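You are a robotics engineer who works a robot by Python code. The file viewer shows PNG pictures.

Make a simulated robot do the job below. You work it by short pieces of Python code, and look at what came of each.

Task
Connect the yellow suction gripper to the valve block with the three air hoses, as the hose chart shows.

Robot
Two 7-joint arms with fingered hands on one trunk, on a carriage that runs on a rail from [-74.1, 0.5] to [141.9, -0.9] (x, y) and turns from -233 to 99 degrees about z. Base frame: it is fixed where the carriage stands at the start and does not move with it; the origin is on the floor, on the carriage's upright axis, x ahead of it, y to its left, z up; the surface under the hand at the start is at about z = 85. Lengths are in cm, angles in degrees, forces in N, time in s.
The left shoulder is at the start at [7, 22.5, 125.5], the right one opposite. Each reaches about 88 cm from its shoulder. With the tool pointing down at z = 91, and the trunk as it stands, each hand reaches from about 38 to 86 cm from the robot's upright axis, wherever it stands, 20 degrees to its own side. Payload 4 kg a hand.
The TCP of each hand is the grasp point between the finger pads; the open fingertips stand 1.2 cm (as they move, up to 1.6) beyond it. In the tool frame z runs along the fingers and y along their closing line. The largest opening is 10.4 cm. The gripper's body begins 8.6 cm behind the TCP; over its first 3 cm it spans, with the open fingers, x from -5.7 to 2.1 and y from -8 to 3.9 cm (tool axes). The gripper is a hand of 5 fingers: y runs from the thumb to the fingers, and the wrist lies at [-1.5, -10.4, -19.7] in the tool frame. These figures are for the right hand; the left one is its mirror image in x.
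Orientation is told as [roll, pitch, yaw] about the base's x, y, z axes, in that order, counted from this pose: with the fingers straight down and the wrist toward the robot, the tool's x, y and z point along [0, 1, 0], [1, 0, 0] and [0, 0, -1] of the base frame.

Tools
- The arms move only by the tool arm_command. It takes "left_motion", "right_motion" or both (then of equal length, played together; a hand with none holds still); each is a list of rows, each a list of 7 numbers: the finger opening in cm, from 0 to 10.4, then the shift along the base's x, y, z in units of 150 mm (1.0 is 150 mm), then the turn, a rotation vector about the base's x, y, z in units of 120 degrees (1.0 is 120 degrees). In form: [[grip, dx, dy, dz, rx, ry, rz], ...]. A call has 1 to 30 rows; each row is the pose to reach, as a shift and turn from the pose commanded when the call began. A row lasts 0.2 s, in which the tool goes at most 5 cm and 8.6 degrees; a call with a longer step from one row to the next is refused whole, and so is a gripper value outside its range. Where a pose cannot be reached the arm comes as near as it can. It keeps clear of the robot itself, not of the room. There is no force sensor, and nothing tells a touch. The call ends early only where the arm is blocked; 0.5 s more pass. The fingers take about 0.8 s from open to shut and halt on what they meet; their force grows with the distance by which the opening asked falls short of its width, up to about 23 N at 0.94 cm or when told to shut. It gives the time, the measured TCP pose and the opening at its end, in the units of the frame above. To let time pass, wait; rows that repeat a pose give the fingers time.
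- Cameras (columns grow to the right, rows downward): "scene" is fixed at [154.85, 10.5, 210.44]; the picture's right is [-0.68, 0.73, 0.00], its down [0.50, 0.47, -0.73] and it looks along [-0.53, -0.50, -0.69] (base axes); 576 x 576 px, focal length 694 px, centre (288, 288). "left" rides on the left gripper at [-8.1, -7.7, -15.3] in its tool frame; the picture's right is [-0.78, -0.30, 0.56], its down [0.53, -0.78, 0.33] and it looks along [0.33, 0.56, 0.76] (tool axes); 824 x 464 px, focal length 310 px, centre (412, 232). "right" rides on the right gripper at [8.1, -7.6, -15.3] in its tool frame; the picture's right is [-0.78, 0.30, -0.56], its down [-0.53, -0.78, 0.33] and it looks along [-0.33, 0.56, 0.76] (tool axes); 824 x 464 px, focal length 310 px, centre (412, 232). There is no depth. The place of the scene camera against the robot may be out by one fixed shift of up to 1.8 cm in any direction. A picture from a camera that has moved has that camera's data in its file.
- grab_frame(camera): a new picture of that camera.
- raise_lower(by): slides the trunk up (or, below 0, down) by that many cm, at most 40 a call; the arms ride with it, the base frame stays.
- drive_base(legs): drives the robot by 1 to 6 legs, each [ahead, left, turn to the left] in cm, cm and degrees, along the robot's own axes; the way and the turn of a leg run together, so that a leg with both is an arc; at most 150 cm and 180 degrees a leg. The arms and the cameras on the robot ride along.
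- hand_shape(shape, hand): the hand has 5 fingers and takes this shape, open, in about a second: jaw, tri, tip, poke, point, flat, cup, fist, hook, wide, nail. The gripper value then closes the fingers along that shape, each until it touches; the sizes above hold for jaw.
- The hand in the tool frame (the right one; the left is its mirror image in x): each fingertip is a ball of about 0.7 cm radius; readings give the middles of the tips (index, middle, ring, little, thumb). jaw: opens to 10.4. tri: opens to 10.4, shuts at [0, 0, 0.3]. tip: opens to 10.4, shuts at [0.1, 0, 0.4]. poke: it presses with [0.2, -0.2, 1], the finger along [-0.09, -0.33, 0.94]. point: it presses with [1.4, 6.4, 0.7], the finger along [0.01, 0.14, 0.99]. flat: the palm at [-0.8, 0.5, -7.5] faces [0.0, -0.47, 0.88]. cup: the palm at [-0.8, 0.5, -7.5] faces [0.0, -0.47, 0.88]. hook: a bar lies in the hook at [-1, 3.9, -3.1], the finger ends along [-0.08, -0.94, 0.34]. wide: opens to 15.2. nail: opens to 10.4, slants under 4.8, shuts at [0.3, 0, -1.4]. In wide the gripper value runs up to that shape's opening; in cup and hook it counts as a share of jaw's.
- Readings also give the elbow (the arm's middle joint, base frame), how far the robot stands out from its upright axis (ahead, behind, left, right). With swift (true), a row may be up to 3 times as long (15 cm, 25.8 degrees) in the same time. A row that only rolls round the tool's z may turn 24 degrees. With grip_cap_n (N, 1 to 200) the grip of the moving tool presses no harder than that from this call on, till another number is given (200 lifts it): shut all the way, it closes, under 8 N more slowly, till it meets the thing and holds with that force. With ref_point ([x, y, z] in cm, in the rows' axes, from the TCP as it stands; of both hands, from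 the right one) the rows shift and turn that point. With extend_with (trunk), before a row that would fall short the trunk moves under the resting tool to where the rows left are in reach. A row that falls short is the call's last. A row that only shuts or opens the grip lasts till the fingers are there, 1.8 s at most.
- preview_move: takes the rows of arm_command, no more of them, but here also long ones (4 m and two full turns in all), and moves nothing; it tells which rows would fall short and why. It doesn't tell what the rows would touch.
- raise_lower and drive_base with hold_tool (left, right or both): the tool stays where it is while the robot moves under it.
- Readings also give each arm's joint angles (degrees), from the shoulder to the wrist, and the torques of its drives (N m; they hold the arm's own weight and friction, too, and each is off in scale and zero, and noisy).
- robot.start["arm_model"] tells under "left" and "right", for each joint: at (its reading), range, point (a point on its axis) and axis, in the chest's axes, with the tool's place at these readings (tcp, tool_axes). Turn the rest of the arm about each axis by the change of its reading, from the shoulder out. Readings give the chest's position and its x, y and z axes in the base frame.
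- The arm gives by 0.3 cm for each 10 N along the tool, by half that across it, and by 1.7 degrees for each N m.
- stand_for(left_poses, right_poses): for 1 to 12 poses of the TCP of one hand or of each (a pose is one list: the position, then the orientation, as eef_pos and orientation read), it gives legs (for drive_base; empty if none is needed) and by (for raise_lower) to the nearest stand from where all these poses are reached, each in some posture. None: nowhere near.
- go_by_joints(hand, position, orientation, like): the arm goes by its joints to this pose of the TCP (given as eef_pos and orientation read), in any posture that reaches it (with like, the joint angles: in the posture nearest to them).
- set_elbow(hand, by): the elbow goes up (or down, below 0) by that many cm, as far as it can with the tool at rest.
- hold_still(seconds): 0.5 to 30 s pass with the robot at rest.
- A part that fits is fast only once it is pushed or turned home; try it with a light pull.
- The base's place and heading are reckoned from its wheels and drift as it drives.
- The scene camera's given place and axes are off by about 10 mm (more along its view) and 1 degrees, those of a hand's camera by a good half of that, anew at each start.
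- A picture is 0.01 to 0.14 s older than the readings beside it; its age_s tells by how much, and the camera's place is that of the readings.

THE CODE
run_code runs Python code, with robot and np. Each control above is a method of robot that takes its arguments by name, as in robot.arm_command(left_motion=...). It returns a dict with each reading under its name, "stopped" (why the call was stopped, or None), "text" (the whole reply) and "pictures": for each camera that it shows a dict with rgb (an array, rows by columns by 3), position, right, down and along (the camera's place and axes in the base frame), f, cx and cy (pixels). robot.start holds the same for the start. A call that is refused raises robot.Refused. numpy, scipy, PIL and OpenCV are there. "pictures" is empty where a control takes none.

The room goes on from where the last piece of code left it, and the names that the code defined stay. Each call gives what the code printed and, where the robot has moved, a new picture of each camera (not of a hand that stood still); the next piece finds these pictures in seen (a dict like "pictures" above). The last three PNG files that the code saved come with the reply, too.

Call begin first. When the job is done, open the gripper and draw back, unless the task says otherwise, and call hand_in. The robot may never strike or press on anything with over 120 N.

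Request:
begin()

```text
The code runs in /workdir/runs/start0.
time_s: 0.0
left_eef_pos: [59.36, -2.21, 127.05]
left_orientation: [0.0, 0.1, 0.0]
left_finger_gap: 10.38
left_shape: jaw
left_fingertips: [[-0.56, 5.83, 0.34], [1.08, 5.87, 0.37], [2.81, 6.07, -0.1], [4.38, 5.67, -1.94], [0.03, -5.92, 0.22]]
left_joint angles: [89.2, 2.8, -49.1, 82.0, 42.5, -113.9, 54.2]
left_joint torques: [18.77, 0.44, 5.77, 1.99, -0.6, 0.47, 0.01]
left_elbow: [41.23, 22.88, 126.33]
right_eef_pos: [38.64, -48.47, 129.19]
right_orientation: [0.0, 0.0, 0.1]
right_finger_gap: 10.35
right_shape: jaw
right_fingertips: [[0.62, 5.81, 0.38], [-1.05, 5.9, 0.37], [-2.83, 5.89, -0.01], [-4.32, 5.72, -1.92], [0.01, -5.86, 0.18]]
right_joint angles: [51.5, 106.3, -17.0, 108.3, 104.4, -83.3, 13.0]
right_joint torques: [4.01, 8.28, 5.82, -1.41, -0.13, 0.71, 0.06]
right_elbow: [0.96, -55.48, 132.68]
trunk travel left (down, up): [-75.0, 19.0]
robot x, y, heading: [0.19, -0.28, 0.2]
stands out: [164.0, 96.2, 29.9, 62.1]
chest position: [0.03, 0.09, 125.47]
chest axes: [[1.0, 0.0, 0.0], [0.0, 1.0, 0.0], [0.0, 0.0, 1.0]]
at 0 s; pictures: scene, right, left
```

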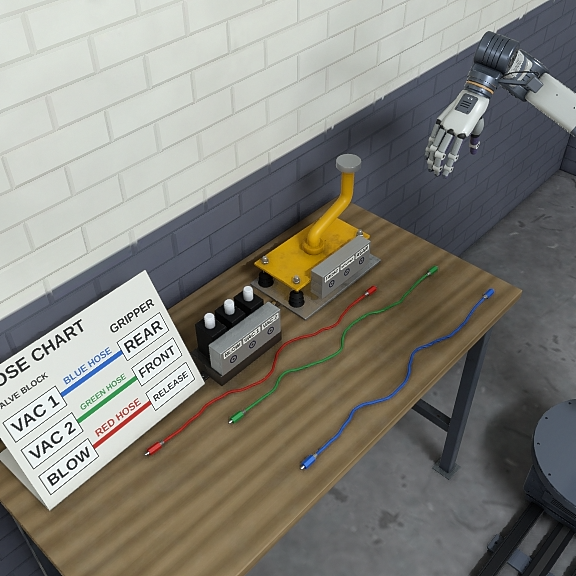

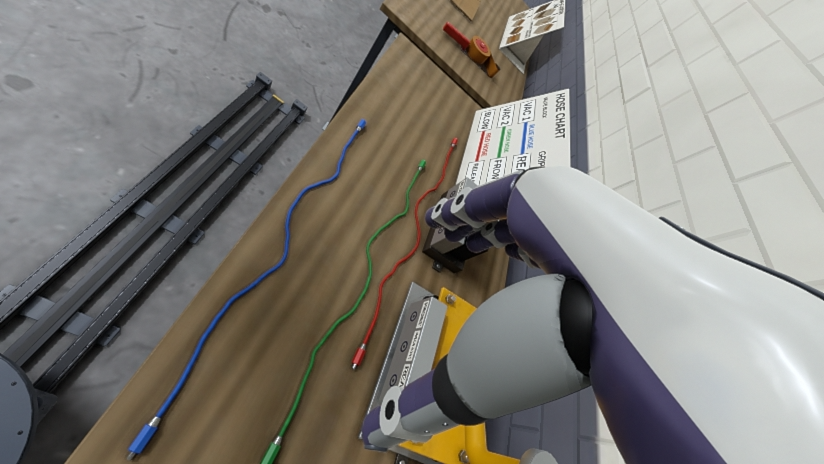

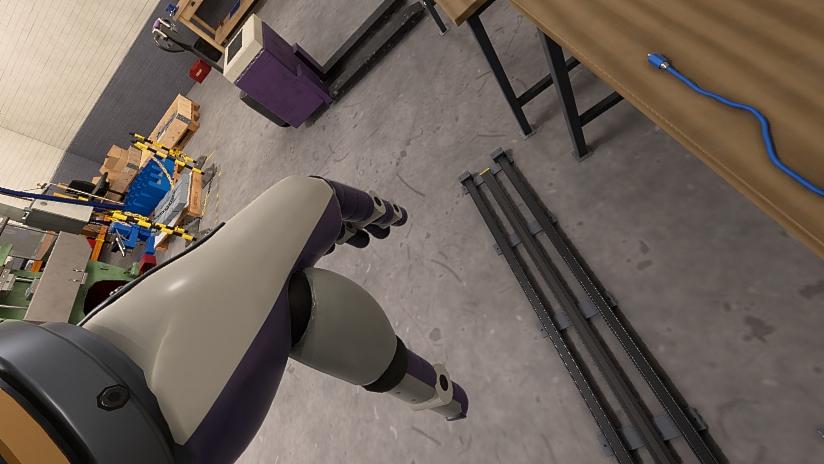

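```python
import numpy as np, cv2
from PIL import Image
print(robot.start.keys())
P=robot.start['pictures']
for k,v in P.items():
    print(k,{a:(b if a!='rgb' else b.shape) for a,b in v.items()})
print(robot.start['arm_model'])
def ray(p,u,v):
    d=np.array(p['along'])+np.array(p['right'])*(u-p['cx'])/p['f']+np.array(p['down'])*(v-p['cy'])/p['f']
    return np.array(p['position'],float),d/np.linalg.norm(d)
def onz(p,u,v,z):
    o,d=ray(p,u,v); return o+d*(z-o[2])/d[2]
def proj(p,X):
    d=np.array(X,float)-np.array(p['position'])
    z=d@np.array(p['along'])
    return np.array([p['cx']+p['f']*(d@np.array(p['right']))/z,p['cy']+p['f']*(d@np.array(p['down']))/z])
def crop(p,x0,y0,x1,y1,s,name):
    im=Image.fromarray(p['rgb'] if isinstance(p,dict) else p).crop((x0,y0,x1,y1)).resize((int((x1-x0)*s),int((y1-y0)*s)),Image.BICUBIC); im.save(name)
S=P['scene']
for n,(u,v) in dict(redA=(152,451),redB=(371,290),grA=(236,418),grB=(433,271),blA=(308,462),blB=(489,294),c1=(522,290),c2=(352,203),c3=(230,576)).items():
    print(n,onz(S,u,v,86).round(1))
crop(S,180,220,400,400,5,'a.png')
crop(P['right'],300,60,600,464,3,'b.png')
```

```text
dict_keys(['stopped', 'text', 'time_s', 'left_eef_pos', 'left_orientation', 'left_finger_gap', 'left_shape', 'left_fingertips', 'left_joint angles', 'left_joint torques', 'left_elbow', 'right_eef_pos', 'right_orientation', 'right_finger_gap', 'right_shape', 'right_fingertips', 'right_joint angles', 'right_joint torques', 'right_elbow', 'trunk travel left (down, up)', 'robot x, y, heading', 'stands out', 'chest position', 'chest axes', 'pictures', 'arm_model'])
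scene {'position': array([154.85,  10.5 , 210.44]), 'right': array([-0.6829,  0.7305,  0.    ]), 'down': array([ 0.5023,  0.4695, -0.7261]), 'along': array([-0.5304, -0.4959, -0.6876]), 'f': 693.9, 'cx': 288.0, 'cy': 288.0, 'age_s': 0.107, 'rgb': (576, 576, 3)}
right {'position': array([ 31.11, -40.43, 144.47]), 'right': array([ 0.2962, -0.7765,  0.5561]), 'down': array([-0.776 , -0.5351, -0.3339]), 'along': array([ 0.5569, -0.3327, -0.7611]), 'f': 309.9, 'cx': 412.0, 'cy': 232.0, 'age_s': 0.029, 'rgb': (464, 824, 3)}
left {'position': array([ 51.62, -10.32, 142.46]), 'right': array([-0.2957, -0.7761, -0.557 ]), 'down': array([-0.7774,  0.5344, -0.3319]), 'along': array([ 0.5552,  0.3349, -0.7613]), 'f': 309.9, 'cx': 412.0, 'cy': 232.0, 'age_s': 0.022, 'rgb': (464, 824, 3)}
{'left': {'at': [89.19, 2.83, -49.15, 81.99, 42.48, -113.85, 54.17], 'range': [[-66.0, 170.0], [-23.0, 147.0], [-147.0, 147.0], [2.0, 144.0], [-164.0, 164.0], [-115.0, 115.0], [-172.0, 172.0]], 'point': [[7.0, 15.5, 0.0], [7.0, 22.5, 0.0], [17.18, 23.0, -0.14], [41.04, 22.67, 0.83], [44.91, 15.38, 7.23], [48.94, -0.74, 21.27], [52.24, -0.74, 16.87]], 'axis': [[0.0, -1.0, 0.0], [0.0141, 0.0, 0.9999], [-0.9987, -0.0494, 0.0141], [0.0217, -0.6533, -0.7568], [-0.1853, 0.7412, -0.6452], [-0.6475, -0.5859, -0.4873], [-0.6012, -0.0003, 0.7991]], 'slides': [False, False, False, False, False, False, False], 'tcp': [59.37, -2.24, 1.53], 'tool_axes': [[-0.0007, 1.0, -0.0002], [1.0, 0.0007, -0.0008], [-0.0008, -0.0002, -1.0]]}, 'right': {'at': [51.51, 106.29, -17.01, 108.29, 104.45, -83.34, 12.99], 'range': [[-66.0, 170.0], [-23.0, 147.0], [-147.0, 147.0], [2.0, 144.0], [-164.0, 164.0], [-115.0, 115.0], [-172.0, 172.0]], 'point': [[7.0, -15.5, 0.0], [7.0, -22.5, 0.0], [4.76, -32.29, 1.78], [1.16, -55.3, 7.08], [9.88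, -54.89, 12.79], [28.22, -50.03, 23.45], [31.53, -50.03, 19.06]], 'axis': [[0.0, -1.0, 0.0], [-0.6223, 0.0, -0.7828], [-0.2196, -0.9598, 0.1746], [-0.5363, 0.2683, 0.8002], [0.8427, 0.2233, 0.49], [0.1795, -0.9744, 0.1352], [0.6019, 0.0001, -0.7986]], 'slides': [False, False, False, False, False, False, False], 'tcp': [38.66, -48.53, 3.73], 'tool_axes': [[0.0, 1.0, 0.0001], [1.0, 0.0, 0.0001], [0.0001, 0.0001, -1.0]]}}
redA [114.5 -66.2  86. ]
redB [ 44.7 -63.   86. ]
grA [ 96.7 -59.4  86. ]
grB [ 27.5 -55.4  86. ]
blA [ 94.2 -40.6  86. ]
blB [ 25.  -39.8  86. ]
c1 [ 17.9 -34.3  86. ]
c2 [ 18.7 -90.5  86. ]
c3 [121.5 -35.1  86. ]
at 0 s; pictures: a.png, b.png
```

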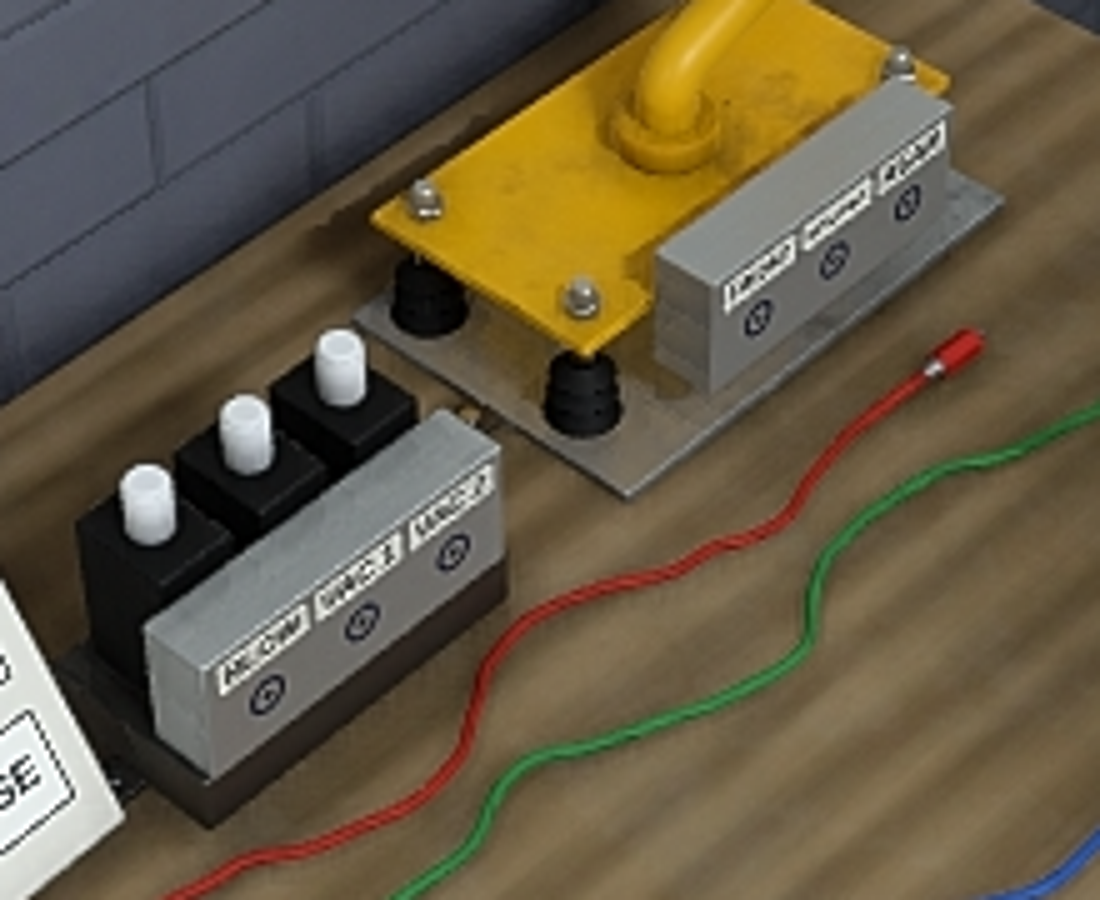

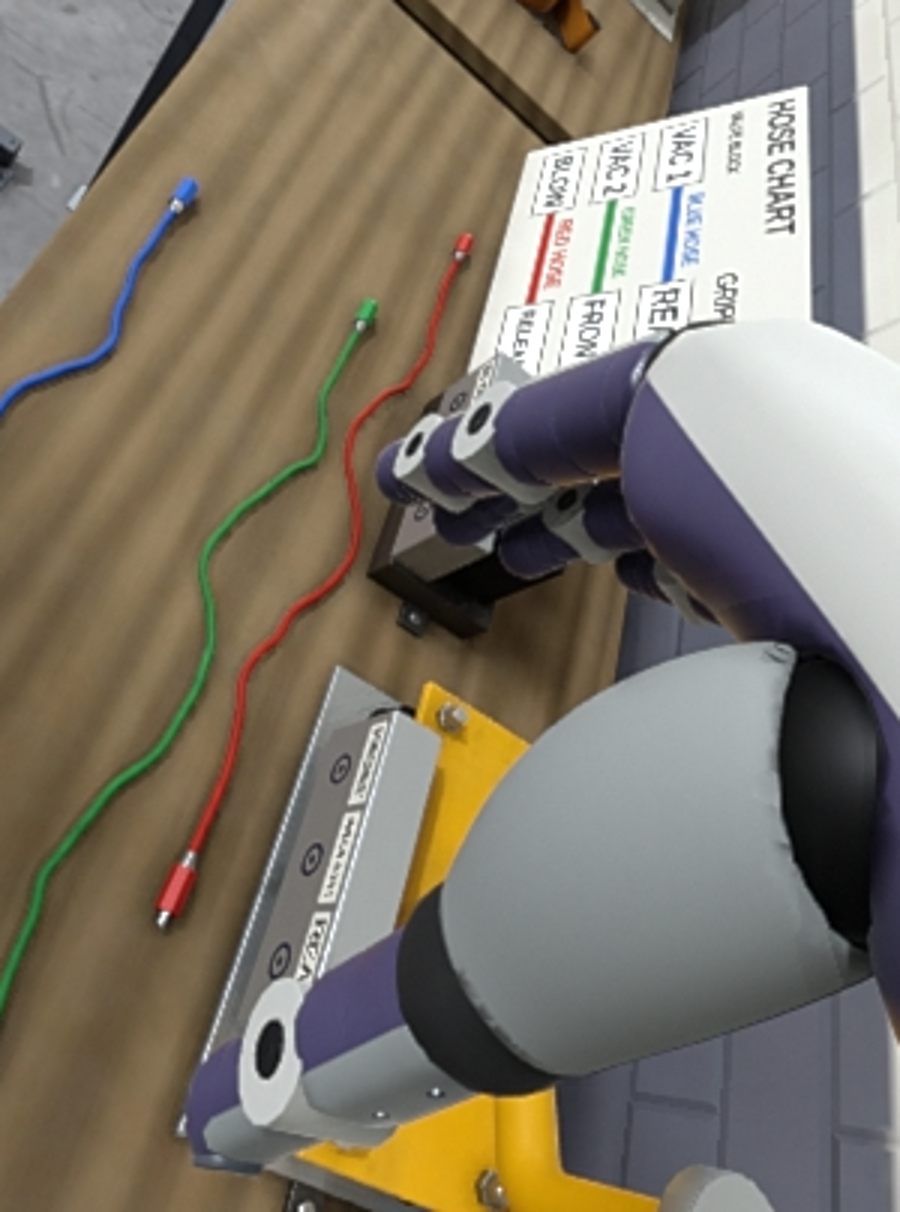

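```python
def tri(obs):
    A=np.zeros((3,3));b=np.zeros(3)
    for p,(u,v) in obs:
        o,d=ray(p,u,v);M=np.eye(3)-np.outer(d,d);A+=M;b+=M@o
    X=np.linalg.solve(A,b)
    return X,[np.round(proj(p,X)-np.array(uv),1) for p,uv in obs]
R0=P['right']
a=lambda u,v:(180+u/5-.5,220+v/5-.5)
b=lambda u,v:(300+u/3-.5,60+v/3-.5)
for n,s,r in [('front',a(759,318),b(341,769)),('rel',a(834,260),b(313,859)),('rear',a(907,203),b(280,960)),('blow',a(267,695),b(458,402)),('redB',a(958,352),b(177,890)),('post',(348,161),(540,466)),('blA',(309,461),b(185,190)),('blB',(489,293),(144,438))]:
    print(n,*tri([(S,s),(R0,r)]))
crop(S,0,260,220,520,4,'a.png')
```

```text
front [ 53.10136559 -70.22026298  90.31663714] [array([-2. , -2.1]), array([-3.5, -0.9])]
rel [ 46.92359806 -70.37319907  90.11832857] [array([-1.9, -2.1]), array([-3.6, -1. ])]
rear [ 40.67001494 -70.48251708  89.92587172] [array([-1.8, -1.8]), array([-3.5, -1. ])]
blow [ 87.89255849 -69.91945123  90.86657516] [array([-2.2, -2.6]), array([-2.8, -0.6])]
redB [ 42.8226672  -64.85264559  84.12812048] [array([-2. , -1.7]), array([-3.4, -0.7])]
post [ 34.87039109 -81.15212783 113.42746347] [array([-0.9, -2.7]), array([-5.9, -3.3])]
blA [ 93.63289173 -41.32842271  85.46886958] [array([-2. , -1.3]), array([-1.8, -0.6])]
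blB [ 22.11451881 -41.05334428  83.48514592] [array([-0.4, -0.1]), array([-0.8,  0.1])]
at 0 s; pictures: a.png
```

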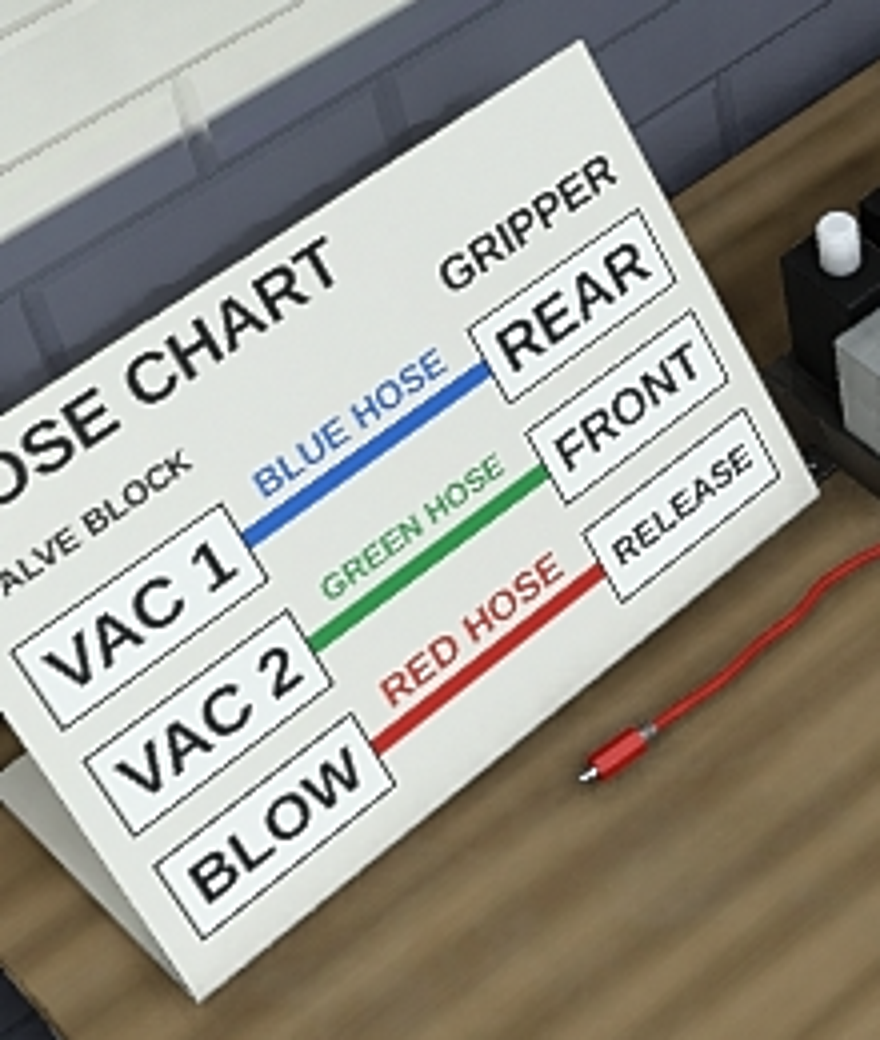

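```python
r=robot.drive_base(legs=[[62,0,0],[0,0,-90]])
print(r['text'])
```

```text
time_s: 7.2
left_eef_pos: [59.69, -59.7, 127.08]
left_orientation: [0.1, 0.0, -89.9]
left_finger_gap: 10.38
left_shape: jaw
left_fingertips: [[-0.56, 5.83, 0.34], [1.08, 5.87, 0.37], [2.81, 6.07, -0.1], [4.38, 5.67, -1.94], [0.03, -5.92, 0.22]]
left_joint angles: [89.2, 2.8, -49.2, 82.0, 42.5, -113.9, 54.2]
left_joint torques: [17.88, 0.68, 5.84, 1.99, -0.56, 0.59, 0.02]
left_elbow: [84.6, -41.73, 126.17]
right_eef_pos: [13.41, -39.26, 129.17]
right_orientation: [0.0, -0.1, -89.8]
right_finger_gap: 10.35
right_shape: jaw
right_fingertips: [[0.62, 5.81, 0.38], [-1.05, 5.9, 0.37], [-2.83, 5.89, -0.01], [-4.32, 5.72, -1.92], [0.01, -5.86, 0.18]]
right_joint angles: [51.6, 106.3, -17.1, 108.3, 104.5, -83.3, 13.0]
right_joint torques: [3.37, 8.44, 6.07, -1.47, -0.16, 0.62, 0.08]
right_elbow: [6.72, -1.55, 132.39]
trunk travel left (down, up): [-75.0, 19.0]
robot x, y, heading: [61.93, -0.59, -89.9]
stands out: [67.0, 22.8, 102.1, 158.1]
chest position: [61.83, -0.39, 125.46]
chest axes: [[0.0024, -1.0, 0.0001], [1.0, 0.0024, 0.0003], [-0.0003, 0.0001, 1.0]]
at 7 s; pictures: scene, right, left
```

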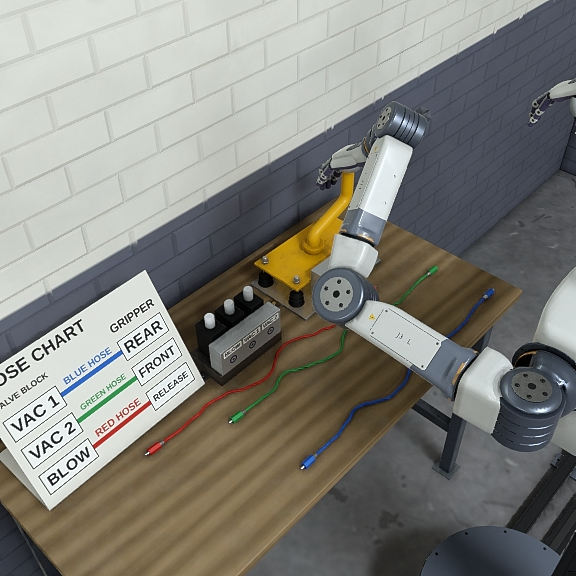

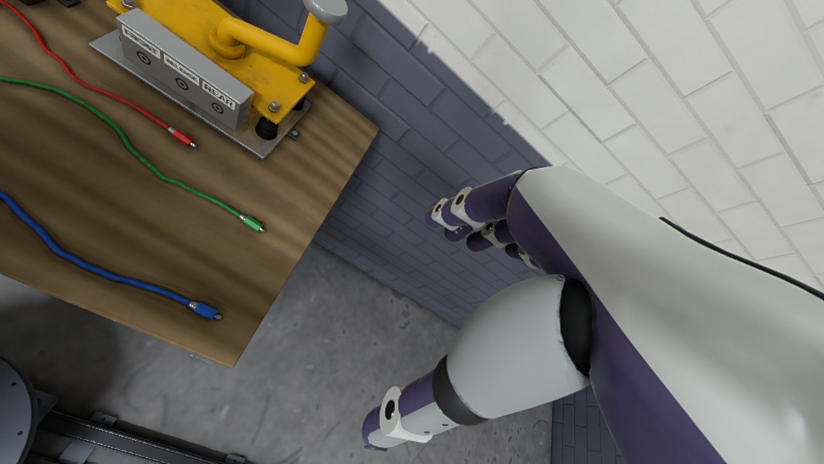

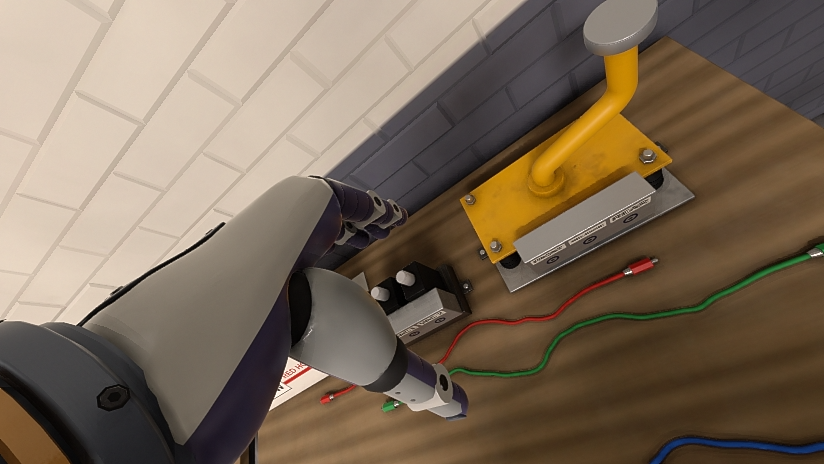

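```python
from scipy.spatial.transform import Rotation as Rot
from scipy.optimize import least_squares
import pickle
B0=np.array([[0,1,0],[1,0,0],[0,0,-1]],float).T
def o2R(o): return Rot.from_euler('xyz',o,degrees=True).as_matrix()@B0
def R2o(R): return Rot.from_matrix(R@B0.T).as_euler('xyz',degrees=True)
ST={'r':r}
def upd(r): ST['r']=r; return r
def pose(h,r=None):
    r=r or ST['r']; return np.array(r[h+'_eef_pos'],float),o2R(r[h+'_orientation'])
def brief(r=None):
    r=r or ST['r']
    for h in ('left','right'):
        print(h,r[h+'_eef_pos'],r[h+'_orientation'],'gap',r[h+'_finger_gap'],'q',r[h+'_joint angles'])
    print('stopped',r['stopped'],'t',r['time_s'],'base',r['robot x, y, heading'],'chest',r['chest position'])
LOG=[]
def snap(cam,tag=''):
    g=robot.grab_frame(camera=cam); p=g['pictures'][cam]
    p['tag']=tag;p['cam']=cam;p['st']={k:v for k,v in ST['r'].items() if k!='pictures'}
    LOG.append(p); return p
g=robot.grab_frame(camera='left'); print(g.keys()); print(g['text'])
for sh in ('tri','tip','nail'):
    upd(robot.hand_shape(shape=sh,hand='right'))
    print(sh,ST['r']['right_finger_gap'],ST['r']['right_fingertips'])
    for gp in (4,1.5):
        upd(robot.arm_command(right_motion=[[gp,0,0,0,0,0,0]]*4))
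        print(sh,gp,ST['r']['right_finger_gap'],ST['r']['right_fingertips'])
    p=snap('right',sh); Image.fromarray(p['rgb']).save(sh+'.png')
```

```text
dict_keys(['stopped', 'text', 'taken', 'pictures'])
taken
tri 10.21 [[0.9, 5.84, 0.26], [-0.9, 5.89, 0.34], [-2.62, -0.62, -5.16], [-3.72, -0.83, -5.65], [0.01, -5.86, 0.18]]
tri 4 4.15 [[0.92, 2.67, 0.43], [-0.83, 2.71, 0.3], [-2.49, -0.71, -5.42], [-3.6, -0.76, -6.1], [0.03, -2.84, 0.31]]
tri 1.5 1.36 [[0.85, 1.44, 0.36], [-0.92, 1.46, 0.39], [-2.49, -0.71, -5.42], [-3.6, -0.78, -6.11], [0.0, -1.56, 0.34]]
tip 9.82 [[0.1, 5.8, 0.22], [-0.93, -0.41, -4.5], [-2.49, -0.71, -5.42], [-3.6, -0.78, -6.11], [-0.05, -5.87, 0.27]]
tip 4 3.76 [[0.0, 2.64, 0.48], [-0.95, -0.44, -4.63], [-2.49, -0.71, -5.42], [-3.73, -0.84, -6.17], [-0.04, -2.77, 0.28]]
tip 1.5 1.44 [[0.12, 1.46, 0.44], [-0.95, -0.44, -4.63], [-2.49, -0.71, -5.42], [-3.62, -0.8, -6.24], [-0.02, -1.62, 0.35]]
nail 10.15 [[0.08, 5.7, 0.33], [-0.95, -0.44, -4.63], [-2.49, -0.71, -5.42], [-3.62, -0.8, -6.24], [-0.03, -5.85, 0.12]]
nail 4 4.12 [[0.07, 2.68, -1.41], [-0.95, -0.44, -4.63], [-2.49, -0.71, -5.42], [-3.67, -0.82, -6.24], [0.02, -2.89, -1.53]]
nail 1.5 1.52 [[0.31, 1.62, -1.42], [-0.95, -0.44, -4.63], [-2.55, -0.72, -5.55], [-3.62, -0.75, -6.17], [0.17, -1.65, -1.48]]
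at 21 s; pictures: scene, right, tri.png, tip.png, nail.png
```

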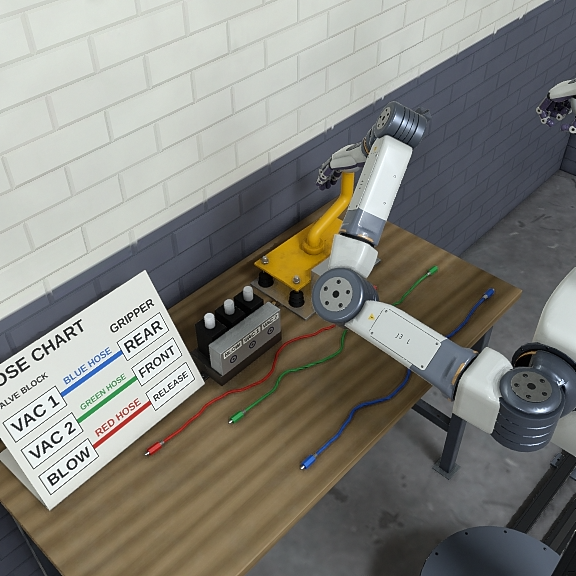

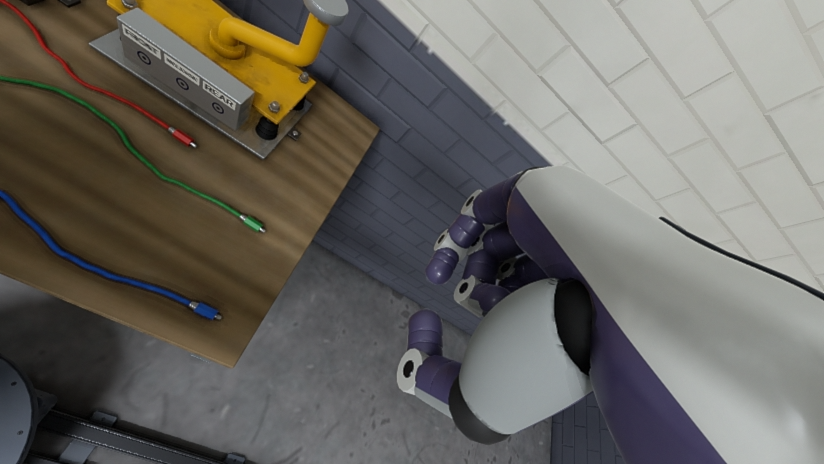

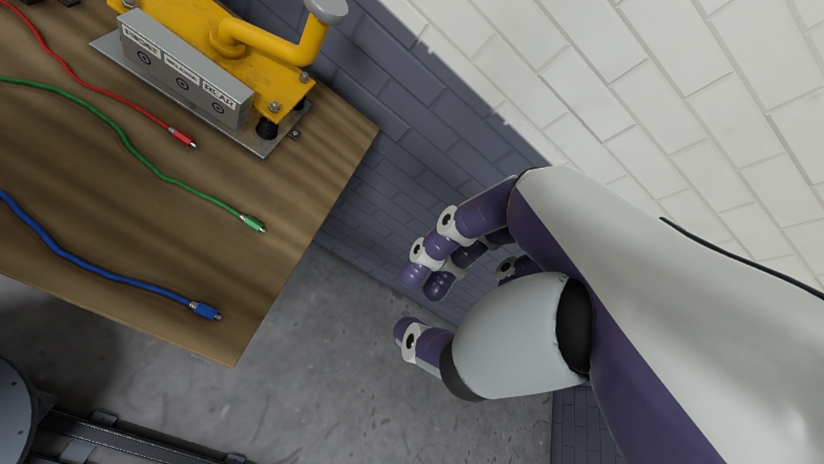

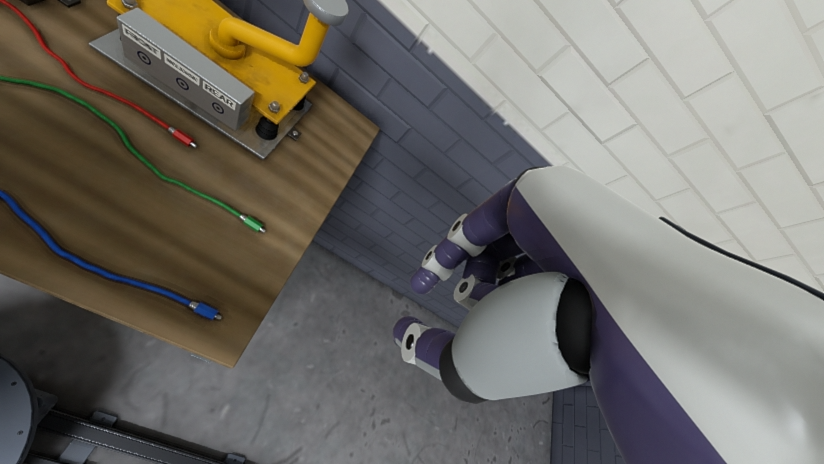

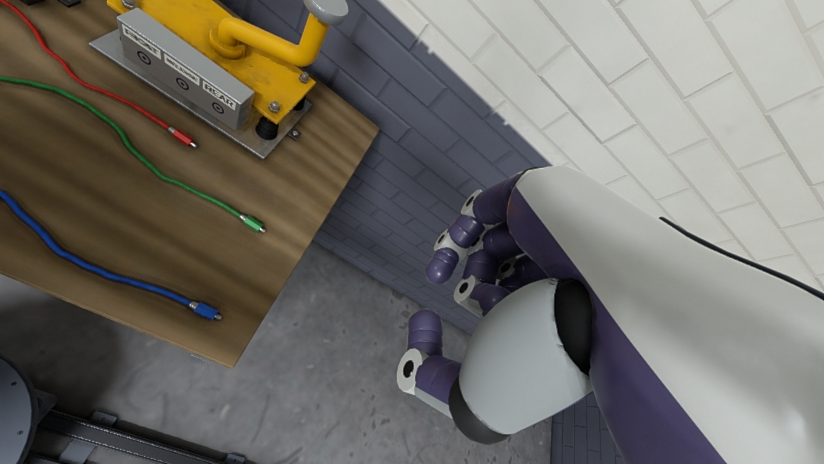

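```python
AM=robot.start['arm_model']
def fk(h,q):
    m=AM[h];R=np.eye(3);t=np.zeros(3);pts=[]
    for i in range(7):
        a=np.array(m['axis'][i]);a=a/np.linalg.norm(a);p=np.array(m['point'][i])
        pts.append(R@p+t)
        Ri=Rot.from_rotvec(a*np.radians(q[i]-m['at'][i])).as_matrix()
        t=t+R@(p-Ri@p);R=R@Ri
    return R@np.array(m['tcp'])+t,R@np.array(m['tool_axes']).T,pts
def chest(r=None):
    r=r or ST['r'];return np.array(r['chest position']),np.array(r['chest axes']).T
def mkchest(x,hd,z): return np.array([x,-0.4,z]),Rot.from_euler('z',hd,degrees=True).as_matrix()
for h in('left','right'):
    c,C=chest();p,R,_=fk(h,ST['r'][h+'_joint angles']);print(c+C@p,R2o(C@R),ST['r'][h+'_eef_pos'])
def ik(h,p,R,ch,q0,w=0.02):
    c,C=ch;pl=C.T@(np.array(p)-c);Rl=C.T@R
    rg=np.array(AM[h]['range']);mid=rg.mean(1);half=(rg[:,1]-rg[:,0])/2
    def f(q):
        a,b,_=fk(h,q)
        return np.r_[a-pl,Rot.from_matrix(b@Rl.T).as_rotvec()*30,w*10*((q-mid)/half)**3]
    s=least_squares(f,np.clip(q0,rg[:,0]+1,rg[:,1]-1),bounds=(rg[:,0],rg[:,1]),max_nfev=60)
    q=s.x;return q,np.linalg.norm(s.fun[:6]),np.min(np.minimum(q-rg[:,0],rg[:,1]-q)),c+C@fk(h,q)[2][3]
def Ry(yaw,tilt=0,h='right'):
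    # tilt: fingers lean toward the thumb/index side
    s=1 if h=='right' else -1
    return o2R([0,0,yaw])@Rot.from_euler('y',s*tilt,degrees=True).as_matrix()
np.set_printoptions(precision=2,suppress=True,linewidth=160)
q0=np.array([50,40,-40,80,40,-60,30.])
for hd in(-90,-120,-135):
  for bx in (70,90,110):
    for z in (125,140):
        ch=mkchest(bx,hd,z)
        print(hd,bx,z)
        for nm,p,yaw in(('pick',[94,-41,86],-90),('pickred',[114,-66,86],-90),('ins',[80,-66,91],-180)):
            q,e,mg,el=ik('right',p,Ry(yaw),ch,q0);print('   ',nm,q.round(0),round(e,2),round(mg),el.round(0))
```

```text
[ 59.78030211 -59.75614699 127.0168183 ] [-5.09077108e-02  7.09860251e-02 -8.97894941e+01] [59.84, -59.72, 127.06]
[ 13.43324156 -39.22975084 129.19960602] [-3.6982304e-02 -5.2800090e-02 -8.9853222e+01] [13.59, -39.31, 129.26]
-90 70 125
    pick [ 50. -19. -90.  77.  14. -96.  92.] 0.0 4 [ 60. -32. 105.]
    pickred [ 65. -23. -90.  45.  28. -53.  83.] 18.77 0 [ 63. -35. 112.]
    ins [  76.  -23.  -90.   25.   55. -102.  137.] 6.14 0 [ 63. -37. 118.]
-90 70 140
    pick [ 31. -22. -84.  52.  -9. -74.  87.] 0.0 1 [ 62. -23. 114.]
    pickred [ 52. -23. -90.  37.  14. -44.  87.] 22.26 0 [ 63. -32. 121.]
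    ins [ 62. -23. -90.  20.  45. -87. 139.] 9.34 0 [ 63. -34. 126.]
-90 90 125
    pick [ 19.   7. -61. 114. -12. -99.  59.] 0.0 16 [ 65. -20.  93.]
    pickred [ 67. -23. -90.  34.  34. -58.  73.] 3.95 0 [ 83. -36. 113.]
    ins [  80.   -2. -102.   41.   66. -101.  135.] 0.0 14 [ 70. -41. 119.]
-90 90 140
    pick [ 13.   9. -64.  93. -18. -75.  68.] 0.0 32 [ 64. -16. 107.]
    pickred [ 53. -23. -90.  25.  20. -43.  78.] 8.26 0 [ 83. -32. 122.]
    ins [ 61. -17. -58.   7.  13. -84. 123.] 1.65 5 [ 79. -36. 125.]
-90 110 125
    pick [ 30.  51. -67. 132.  11. -82.  74.] 0.0 12 [ 62. -20. 105.]
    pickred [ 62.   6. -79.  66.  28. -68.  67.] 0.0 29 [ 86. -38. 109.]
    ins [  81.   26. -101.   61.   61.  -96.  128.] 0.0 19 [ 74. -38. 120.]
-90 110 140
    pick [  5.  38. -53. 109.  -7. -61.  65.] 0.0 35 [ 68. -11. 112.]
    pickred [ 51.  -7. -77.  35.  17. -45.  65.] 0.0 16 [ 93. -34. 119.]
    ins [ 55.  12. -61.  34.  19. -87. 115.] 0.0 28 [ 82. -35. 121.]
-120 70 125
    pick [ 22. -23. -90.  83. -11. -78.  64.] 8.86 0 [ 54. -13.  97.]
    pickred [ 41. -23. -90.  68.   4. -46.  73.] 33.8 0 [ 50. -20. 102.]
    ins [ 70. -23. -90.  61.  46. -94. 140.] 20.91 0 [ 46. -28. 115.]
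-120 70 140
    pick [ 13. -23. -90.  62. -21. -59.  69.] 8.49 0 [ 57.  -9. 110.]
    pickred [ 29. -23. -90.  58. -10. -38.  74.] 35.24 0 [ 53. -15. 113.]
    ins [ 52. -23. -90.  53.  27. -84. 138.] 22.34 0 [ 48. -24. 121.]
-120 90 125
    pick [ 41. -11. -88.  95.   7. -88.  66.] 0.0 12 [ 63. -18. 100.]
    pickred [ 54. -23. -90.  62.  18. -51.  68.] 19.11 0 [ 68. -24. 107.]
    ins [ 74. -23. -90.  44.  45. -95. 126.] 9.96 0 [ 65. -28. 116.]
-120 90 140
    pick [ 22. -11. -83.  73. -11. -65.  60.] 0.0 12 [ 68. -10. 109.]
    pickred [ 39. -23. -90.  51.   2. -40.  69.] 21.36 0 [ 71. -19. 116.]
    ins [ 58. -23. -90.  36.  31. -82. 127.] 12.5 0 [ 67. -25. 124.]
-120 110 125
    pick [ 48.  19. -82. 111.  19. -76.  59.] 0.0 33 [ 67. -12. 103.]
    pickred [ 63. -23. -90.  49.  33. -51.  57.] 6.34 0 [ 87. -26. 111.]
    ins [ 76. -23. -90.  18.  44. -84. 106.] 4.06 0 [ 85. -28. 118.]
-120 110 140
    pick [ 25.  14. -71.  90.   2. -57.  45.] 0.0 37 [ 74.  -5. 110.]
    pickred [ 48. -23. -90.  38.  17. -37.  58.] 9.86 0 [ 89. -22. 119.]
    ins [ 62. -23. -90.  12.  35. -69. 111.] 7.71 0 [ 87. -26. 126.]
-135 70 125
    pick [ -3. -23. -90.  83. -29. -67.  45.] 11.33 0 [61.  1. 95.]
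    pickred [  9. -23. -90.  74. -22. -40.  57.] 38.61 0 [56. -3. 95.]
    ins [ 60. -23. -90.  73.  33. -89. 135.] 28.32 0 [ 41. -19. 110.]
-135 70 140
    pick [ -1. -23. -90.  63. -31. -51.  56.] 10.8 0 [ 60.   0. 109.]
    pickred [  6. -23. -90.  62. -29. -34.  62.] 39.22 0 [ 58.  -2. 110.]
    ins [ 39. -23. -90.  63.  10. -81. 130.] 28.63 0 [ 46. -14. 116.]
-135 90 125
    pick [ 31. -22. -88.  86.   2. -83.  50.] 0.0 1 [ 68. -11.  99.]
    pickred [ 36. -23. -90.  71.   4. -47.  58.] 25.8 0 [ 67. -13. 100.]
    ins [ 69. -23. -90.  60.  39. -90. 125.] 17.59 0 [ 60. -20. 114.]
-135 90 140
    pick [ 17. -21. -86.  63. -11. -58.  49.] 0.0 2 [ 73.  -6. 110.]
    pickred [ 24. -23. -90.  59.  -9. -37.  59.] 26.94 0 [ 71.  -9. 112.]
    ins [ 52. -23. -90.  51.  21. -80. 124.] 19.21 0 [ 63. -17. 121.]
-135 110 125
    pick [ 50.   4. -86. 100.  23. -72.  50.] 0.0 27 [ 70.  -8. 103.]
    pickred [ 54. -23. -90.  62.  25. -47.  52.] 13.99 0 [ 82. -18. 107.]
    ins [ 74. -23. -90.  39.  40. -82. 110.] 10.8 0 [ 79. -21. 117.]
-135 110 140
    pick [ 30.   1. -80.  79.   8. -53.  38.] 0.0 24 [ 78.  -3. 111.]
    pickred [ 39. -23. -90.  49.  10. -36.  52.] 16.41 0 [ 86. -14. 116.]
    ins [ 59. -23. -90.  32.  27. -70. 113.] 13.67 0 [ 81. -19. 125.]
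at 21 s; pictures: none, as the robot has not moved
```

```python
GRIP={'left':10.0,'right':1.5}
def rows_to(h,p,R,grip=None,step=3.5,astep=6.5,minrows=2,ease=True):
    p0,R0_=pose(h);dp=np.array(p,float)-p0;rv=Rot.from_matrix(R@R0_.T).as_rotvec(degrees=True)
    n=max(minrows,int(np.ceil(np.linalg.norm(dp)/step)),int(np.ceil(np.linalg.norm(rv)/astep)))
    g=GRIP[h] if grip is None else grip
    return [[g,*(dp*k/n/15),*(rv*k/n/120)] for k in range(1,n+1)]
def goto(h,p,R,grip=None,step=3.5,astep=6.5,**kw):
    if grip is not None: GRIP[h]=grip
    for it in range(4):
        rows=rows_to(h,p,R,None,step,astep)
        last=len(rows)<=30
        r=upd(robot.arm_command(**{h+'_motion':[[float(x) for x in w] for w in rows[:30]]},**kw))
        if r['stopped']: print('STOPPED',r['stopped']);return False
        if last:break
    p1,R1=pose(h);e=np.linalg.norm(p1-p)
    if e>0.4: print('off by',(p1-p).round(2))
    return e<=0.4
def rel(h,dp=(0,0,0),rv=(0,0,0),n=None,grip=None,hold=0,step=2.0,**kw):
    if grip is not None: GRIP[h]=grip
    dp=np.array(dp,float);rv=np.array(rv,float)
    n=n or max(1,int(np.ceil(np.linalg.norm(dp)/step)),int(np.ceil(np.linalg.norm(rv)/6)))
    rows=[[float(x) for x in [GRIP[h],*(dp*k/n/15),*(rv*k/n/120)]] for k in range(1,n+1)]
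    rows+= [rows[-1]]*hold
    r=upd(robot.arm_command(**{h+'_motion':rows},**kw))
    if r['stopped']: print('STOPPED',r['stopped'])
    return r
def prev(h,p,R):
    rows=rows_to(h,p,R)[:30]
    print(robot.preview_move(**{h+'_motion':[[float(x) for x in w] for w in rows]})['text'])
upd(robot.hand_shape(shape='tri',hand='right'));upd(robot.hand_shape(shape='tri',hand='left'))
upd(robot.raise_lower(by=10))
GRIP={'left':4.0,'right':4.0}
goto('left',[95,-48,118],Ry(-90))
goto('right',[30,-48,115],Ry(-90))
brief()
pa=snap('right');pb=snap('left')
```

```text
left [94.96, -47.72, 118.22] [0.0, 0.1, -89.9] gap 4.05 q [67.3, 81.5, -60.6, 128.1, 64.7, -71.8, 48.5]
right [30.02, -48.16, 114.93] [0.2, 0.1, -90.2] gap 4.0 q [38.0, 75.0, -33.8, 128.9, 56.8, -76.0, 48.2]
stopped None t 30.6 base [61.93, -0.59, -89.8] chest [61.89, -0.48, 135.46]
at 31 s; pictures: scene, right, left
```

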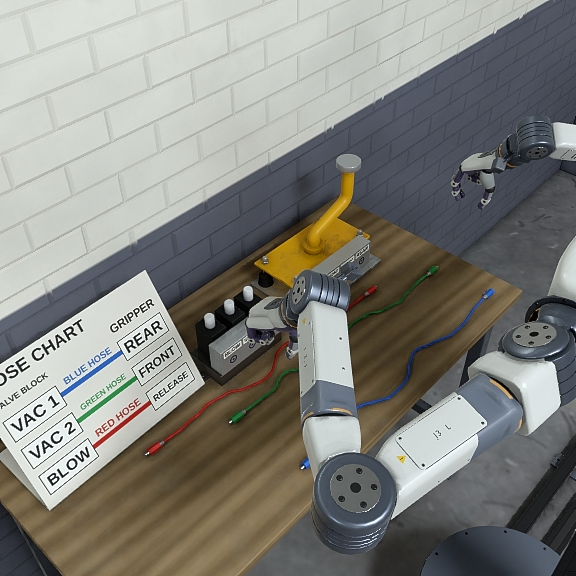

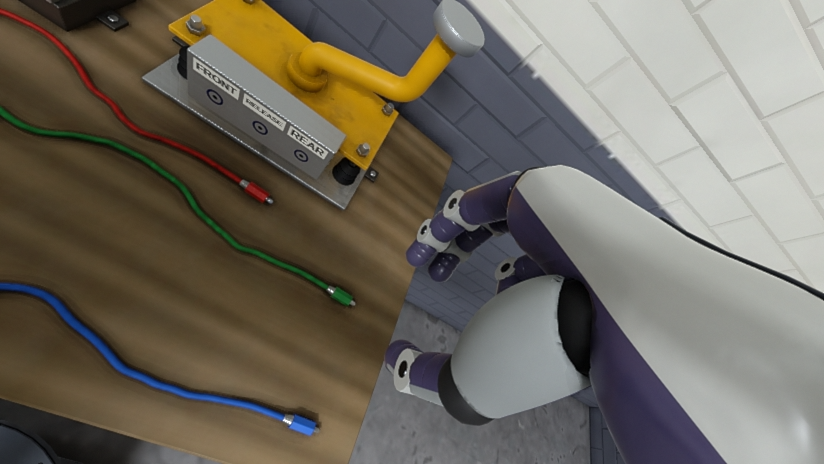

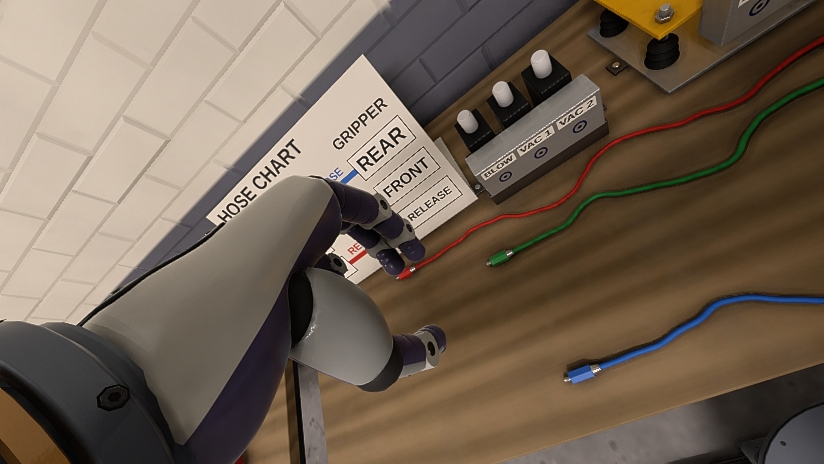

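```python
def Rx(a): return Rot.from_euler('x',a,degrees=True).as_matrix()
def RY(a): return Rot.from_euler('y',a,degrees=True).as_matrix()
def Rz(a): return Rot.from_euler('z',a,degrees=True).as_matrix()
VR=[pa];VL=[pb]
for p,R in [([36,-54,100],Ry(-90)),([42,-58,100],Rx(-35)@Ry(-90)),([52,-56,102],Rx(-25)@Ry(-125)),([40,-54,104],Rx(-15)@Ry(-55)),([24,-44,98],Ry(-70))]:
    ok=goto('right',p,R);brief();VR.append(snap('right'))
    if not ok:break
for i in (1,2,3): Image.fromarray(VR[i]['rgb']).save(f'r{i}.png')
```

```text
left [94.95, -47.7, 118.24] [0.0, 0.0, -89.9] gap 4.05 q [67.3, 81.5, -60.6, 128.1, 64.7, -71.9, 48.5]
right [35.96, -53.63, 100.11] [-0.3, 0.1, -89.8] gap 4.0 q [32.4, 54.5, -47.2, 114.0, 31.8, -69.2, 50.3]
stopped None t 32.1 base [61.93, -0.59, -89.8] chest [61.89, -0.45, 135.47]
left [95.04, -47.87, 118.17] [0.0, 0.0, -89.9] gap 4.05 q [67.2, 81.6, -60.6, 128.2, 64.6, -71.8, 48.6]
right [42.22, -58.04, 100.0] [0.2, -35.0, -90.1] gap 4.0 q [16.6, 42.9, -46.3, 112.9, -24.7, -51.9, 73.7]
stopped None t 33.8 base [61.93, -0.59, -89.8] chest [61.9, -0.44, 135.51]
left [95.05, -47.9, 118.17] [0.0, 0.0, -89.9] gap 4.05 q [67.3, 81.5, -60.6, 128.1, 64.7, -71.9, 48.5]
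right [51.89, -56.04, 101.99] [14.8, -20.3, -127.8] gap 4.0 q [19.7, 11.9, -44.5, 110.1, -31.8, -91.3, 78.3]
stopped None t 35.5 base [61.94, -0.59, -89.8] chest [61.91, -0.46, 135.46]
left [95.01, -47.88, 118.17] [0.0, 0.1, -89.9] gap 4.05 q [67.2, 81.6, -60.7, 128.2, 64.6, -71.7, 48.6]
right [39.96, -54.02, 103.94] [-8.5, -12.0, -54.1] gap 4.0 q [32.6, 60.2, -47.6, 117.4, 42.1, -45.9, 16.8]
stopped None t 38.2 base [61.93, -0.59, -89.8] chest [61.89, -0.44, 135.55]
left [95.02, -47.87, 118.18] [0.0, 0.0, -89.9] gap 4.05 q [67.2, 81.6, -60.7, 128.2, 64.6, -71.7, 48.6]
right [24.31, -44.09, 97.96] [0.0, -0.2, -69.8] gap 4.01 q [15.7, 86.8, -47.7, 116.2, 55.3, -27.5, 24.3]
stopped None t 40.4 base [61.93, -0.59, -89.8] chest [61.89, -0.44, 135.55]
at 40 s; pictures: scene, right, r1.png, r2.png, r3.png
```

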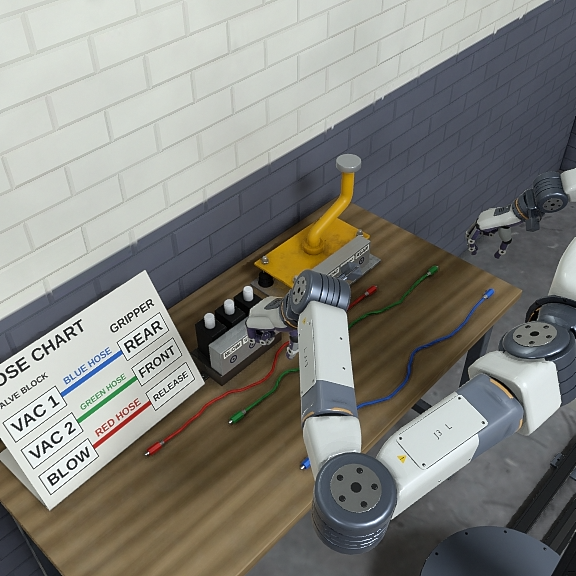

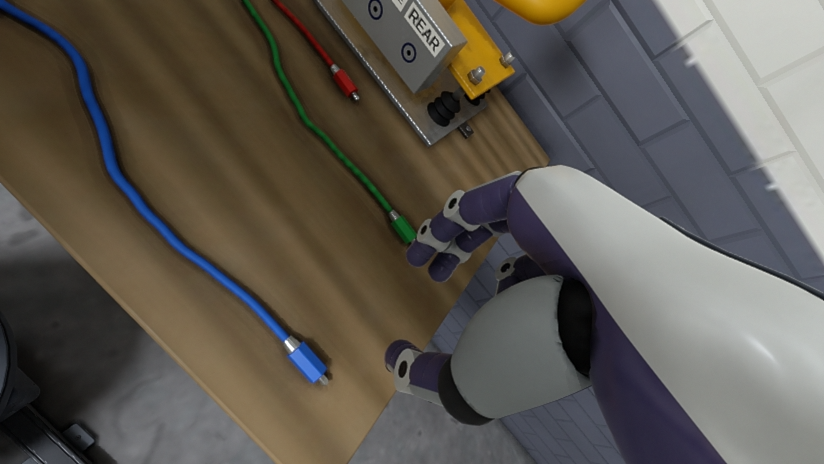

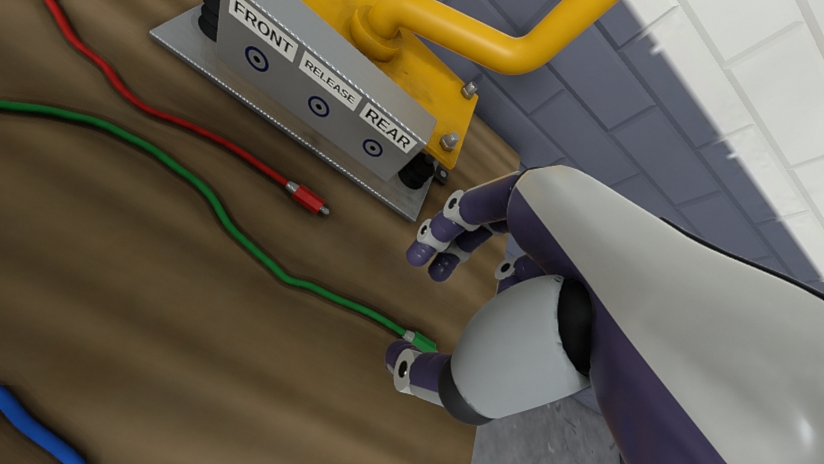

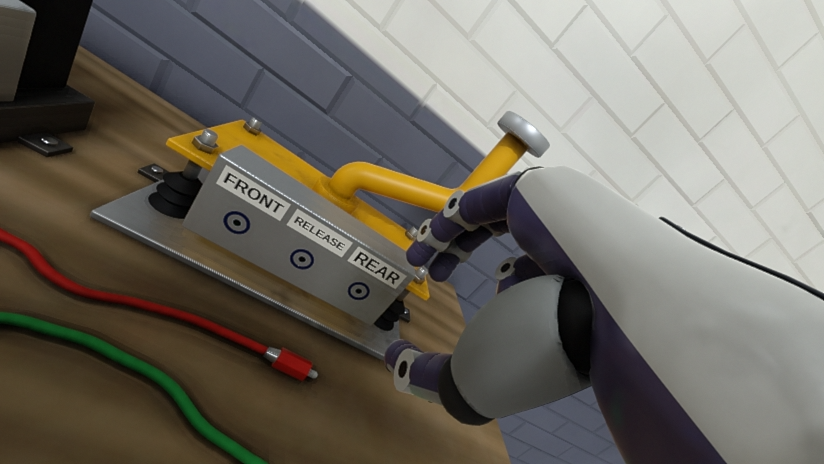

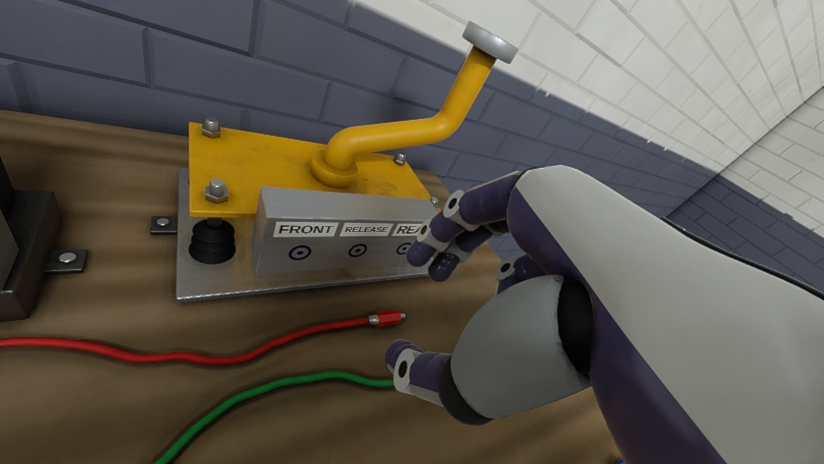

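```python
goto('right',[20,-42,112],Ry(-80))
for p,R in [([92,-52,100],Ry(-90)),([84,-57,100],Rx(-35)@Ry(-90)),([74,-55,102],Rx(-25)@Ry(-55)),([86,-53,104],Rx(-15)@Ry(-125)),([58,-56,101],Rx(-30)@Ry(-85)),([68,-52,104],Rx(-10)@Ry(-100))]:
    ok=goto('left',p,R);brief();VL.append(snap('left'))
    if not ok:break
for i in (2,5): Image.fromarray(VL[i]['rgb']).save(f'l{i}.png')
def sheet(items,name,cols=3,size=360):
    ims=[]
    for p,(u,v),hw in items:
        rgb=p['rgb'] if isinstance(p,dict) else p
        s=size/(2*hw);M=np.array([[s,0,size/2-u*s],[0,s,size/2-v*s]])
        ims.append(cv2.warpAffine(rgb,M,(size,size),flags=cv2.INTER_CUBIC))
    while len(ims)%cols: ims.append(np.zeros_like(ims[0]))
    Image.fromarray(np.vstack([np.hstack(ims[i:i+cols]) for i in range(0,len(ims),cols)])).save(name)
sheet([(VR[5],(306,361),36),(VR[2],(292,363),36),(VR[1],(307,198),36),(VR[2],(236,222),25),(VR[3],(386,319),30),(VR[1],(257,59),25)],'c.png')
```

```text
off by [-0.29 -0.07  0.29]
left [92.04, -52.08, 99.89] [0.0, 0.1, -89.9] gap 4.05 q [48.6, 67.2, -70.5, 114.7, 36.2, -56.5, 59.5]
right [19.64, -42.02, 112.1] [-0.1, -0.2, -80.4] gap 4.01 q [24.5, 109.9, -45.1, 125.7, 77.2, -28.9, 25.9]
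stopped None t 43.6 base [61.93, -0.59, -89.8] chest [61.82, -0.41, 135.68]
left [83.93, -56.99, 100.04] [0.4, -35.4, -90.2] gap 4.05 q [32.0, 54.1, -68.5, 114.4, -26.9, -56.2, 92.0]
right [19.62, -41.99, 112.11] [-0.1, -0.2, -80.4] gap 4.01 q [24.6, 110.1, -45.0, 125.8, 77.7, -29.0, 25.6]
stopped None t 45.3 base [61.93, -0.59, -89.8] chest [61.93, -0.49, 135.53]
left [73.74, -54.86, 102.13] [-15.2, -19.9, -52.3] gap 4.05 q [33.2, 26.0, -61.9, 113.6, -17.3, -98.7, 95.6]
right [19.61, -41.98, 112.11] [-0.1, -0.2, -80.4] gap 4.01 q [24.7, 110.2, -44.9, 125.8, 77.9, -29.1, 25.5]
stopped None t 47.0 base [61.93, -0.59, -89.8] chest [61.77, -0.49, 135.52]
left [86.09, -53.03, 103.89] [8.6, -12.6, -125.9] gap 4.05 q [51.1, 69.5, -72.3, 118.2, 40.1, -34.9, 27.9]
right [19.64, -41.98, 112.11] [-0.1, -0.2, -80.4] gap 4.01 q [24.6, 110.1, -44.9, 125.8, 77.8, -29.0, 25.6]
stopped None t 49.7 base [61.93, -0.59, -89.8] chest [61.9, -0.4, 135.6]
off by [-0.11 -0.17  0.35]
left [57.89, -56.17, 101.35] [-2.6, -29.5, -84.5] gap 4.05 q [36.3, 10.6, -71.3, 100.4, -26.5, -83.9, 77.6]
right [19.62, -41.98, 112.1] [-0.1, -0.2, -80.4] gap 4.01 q [24.7, 110.2, -44.8, 125.8, 77.9, -29.1, 25.5]
stopped None t 52.1 base [61.93, -0.59, -89.8] chest [61.87, -0.4, 135.47]
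at 52 s; pictures: scene, right, left, l2.png, l5.png, c.png
```

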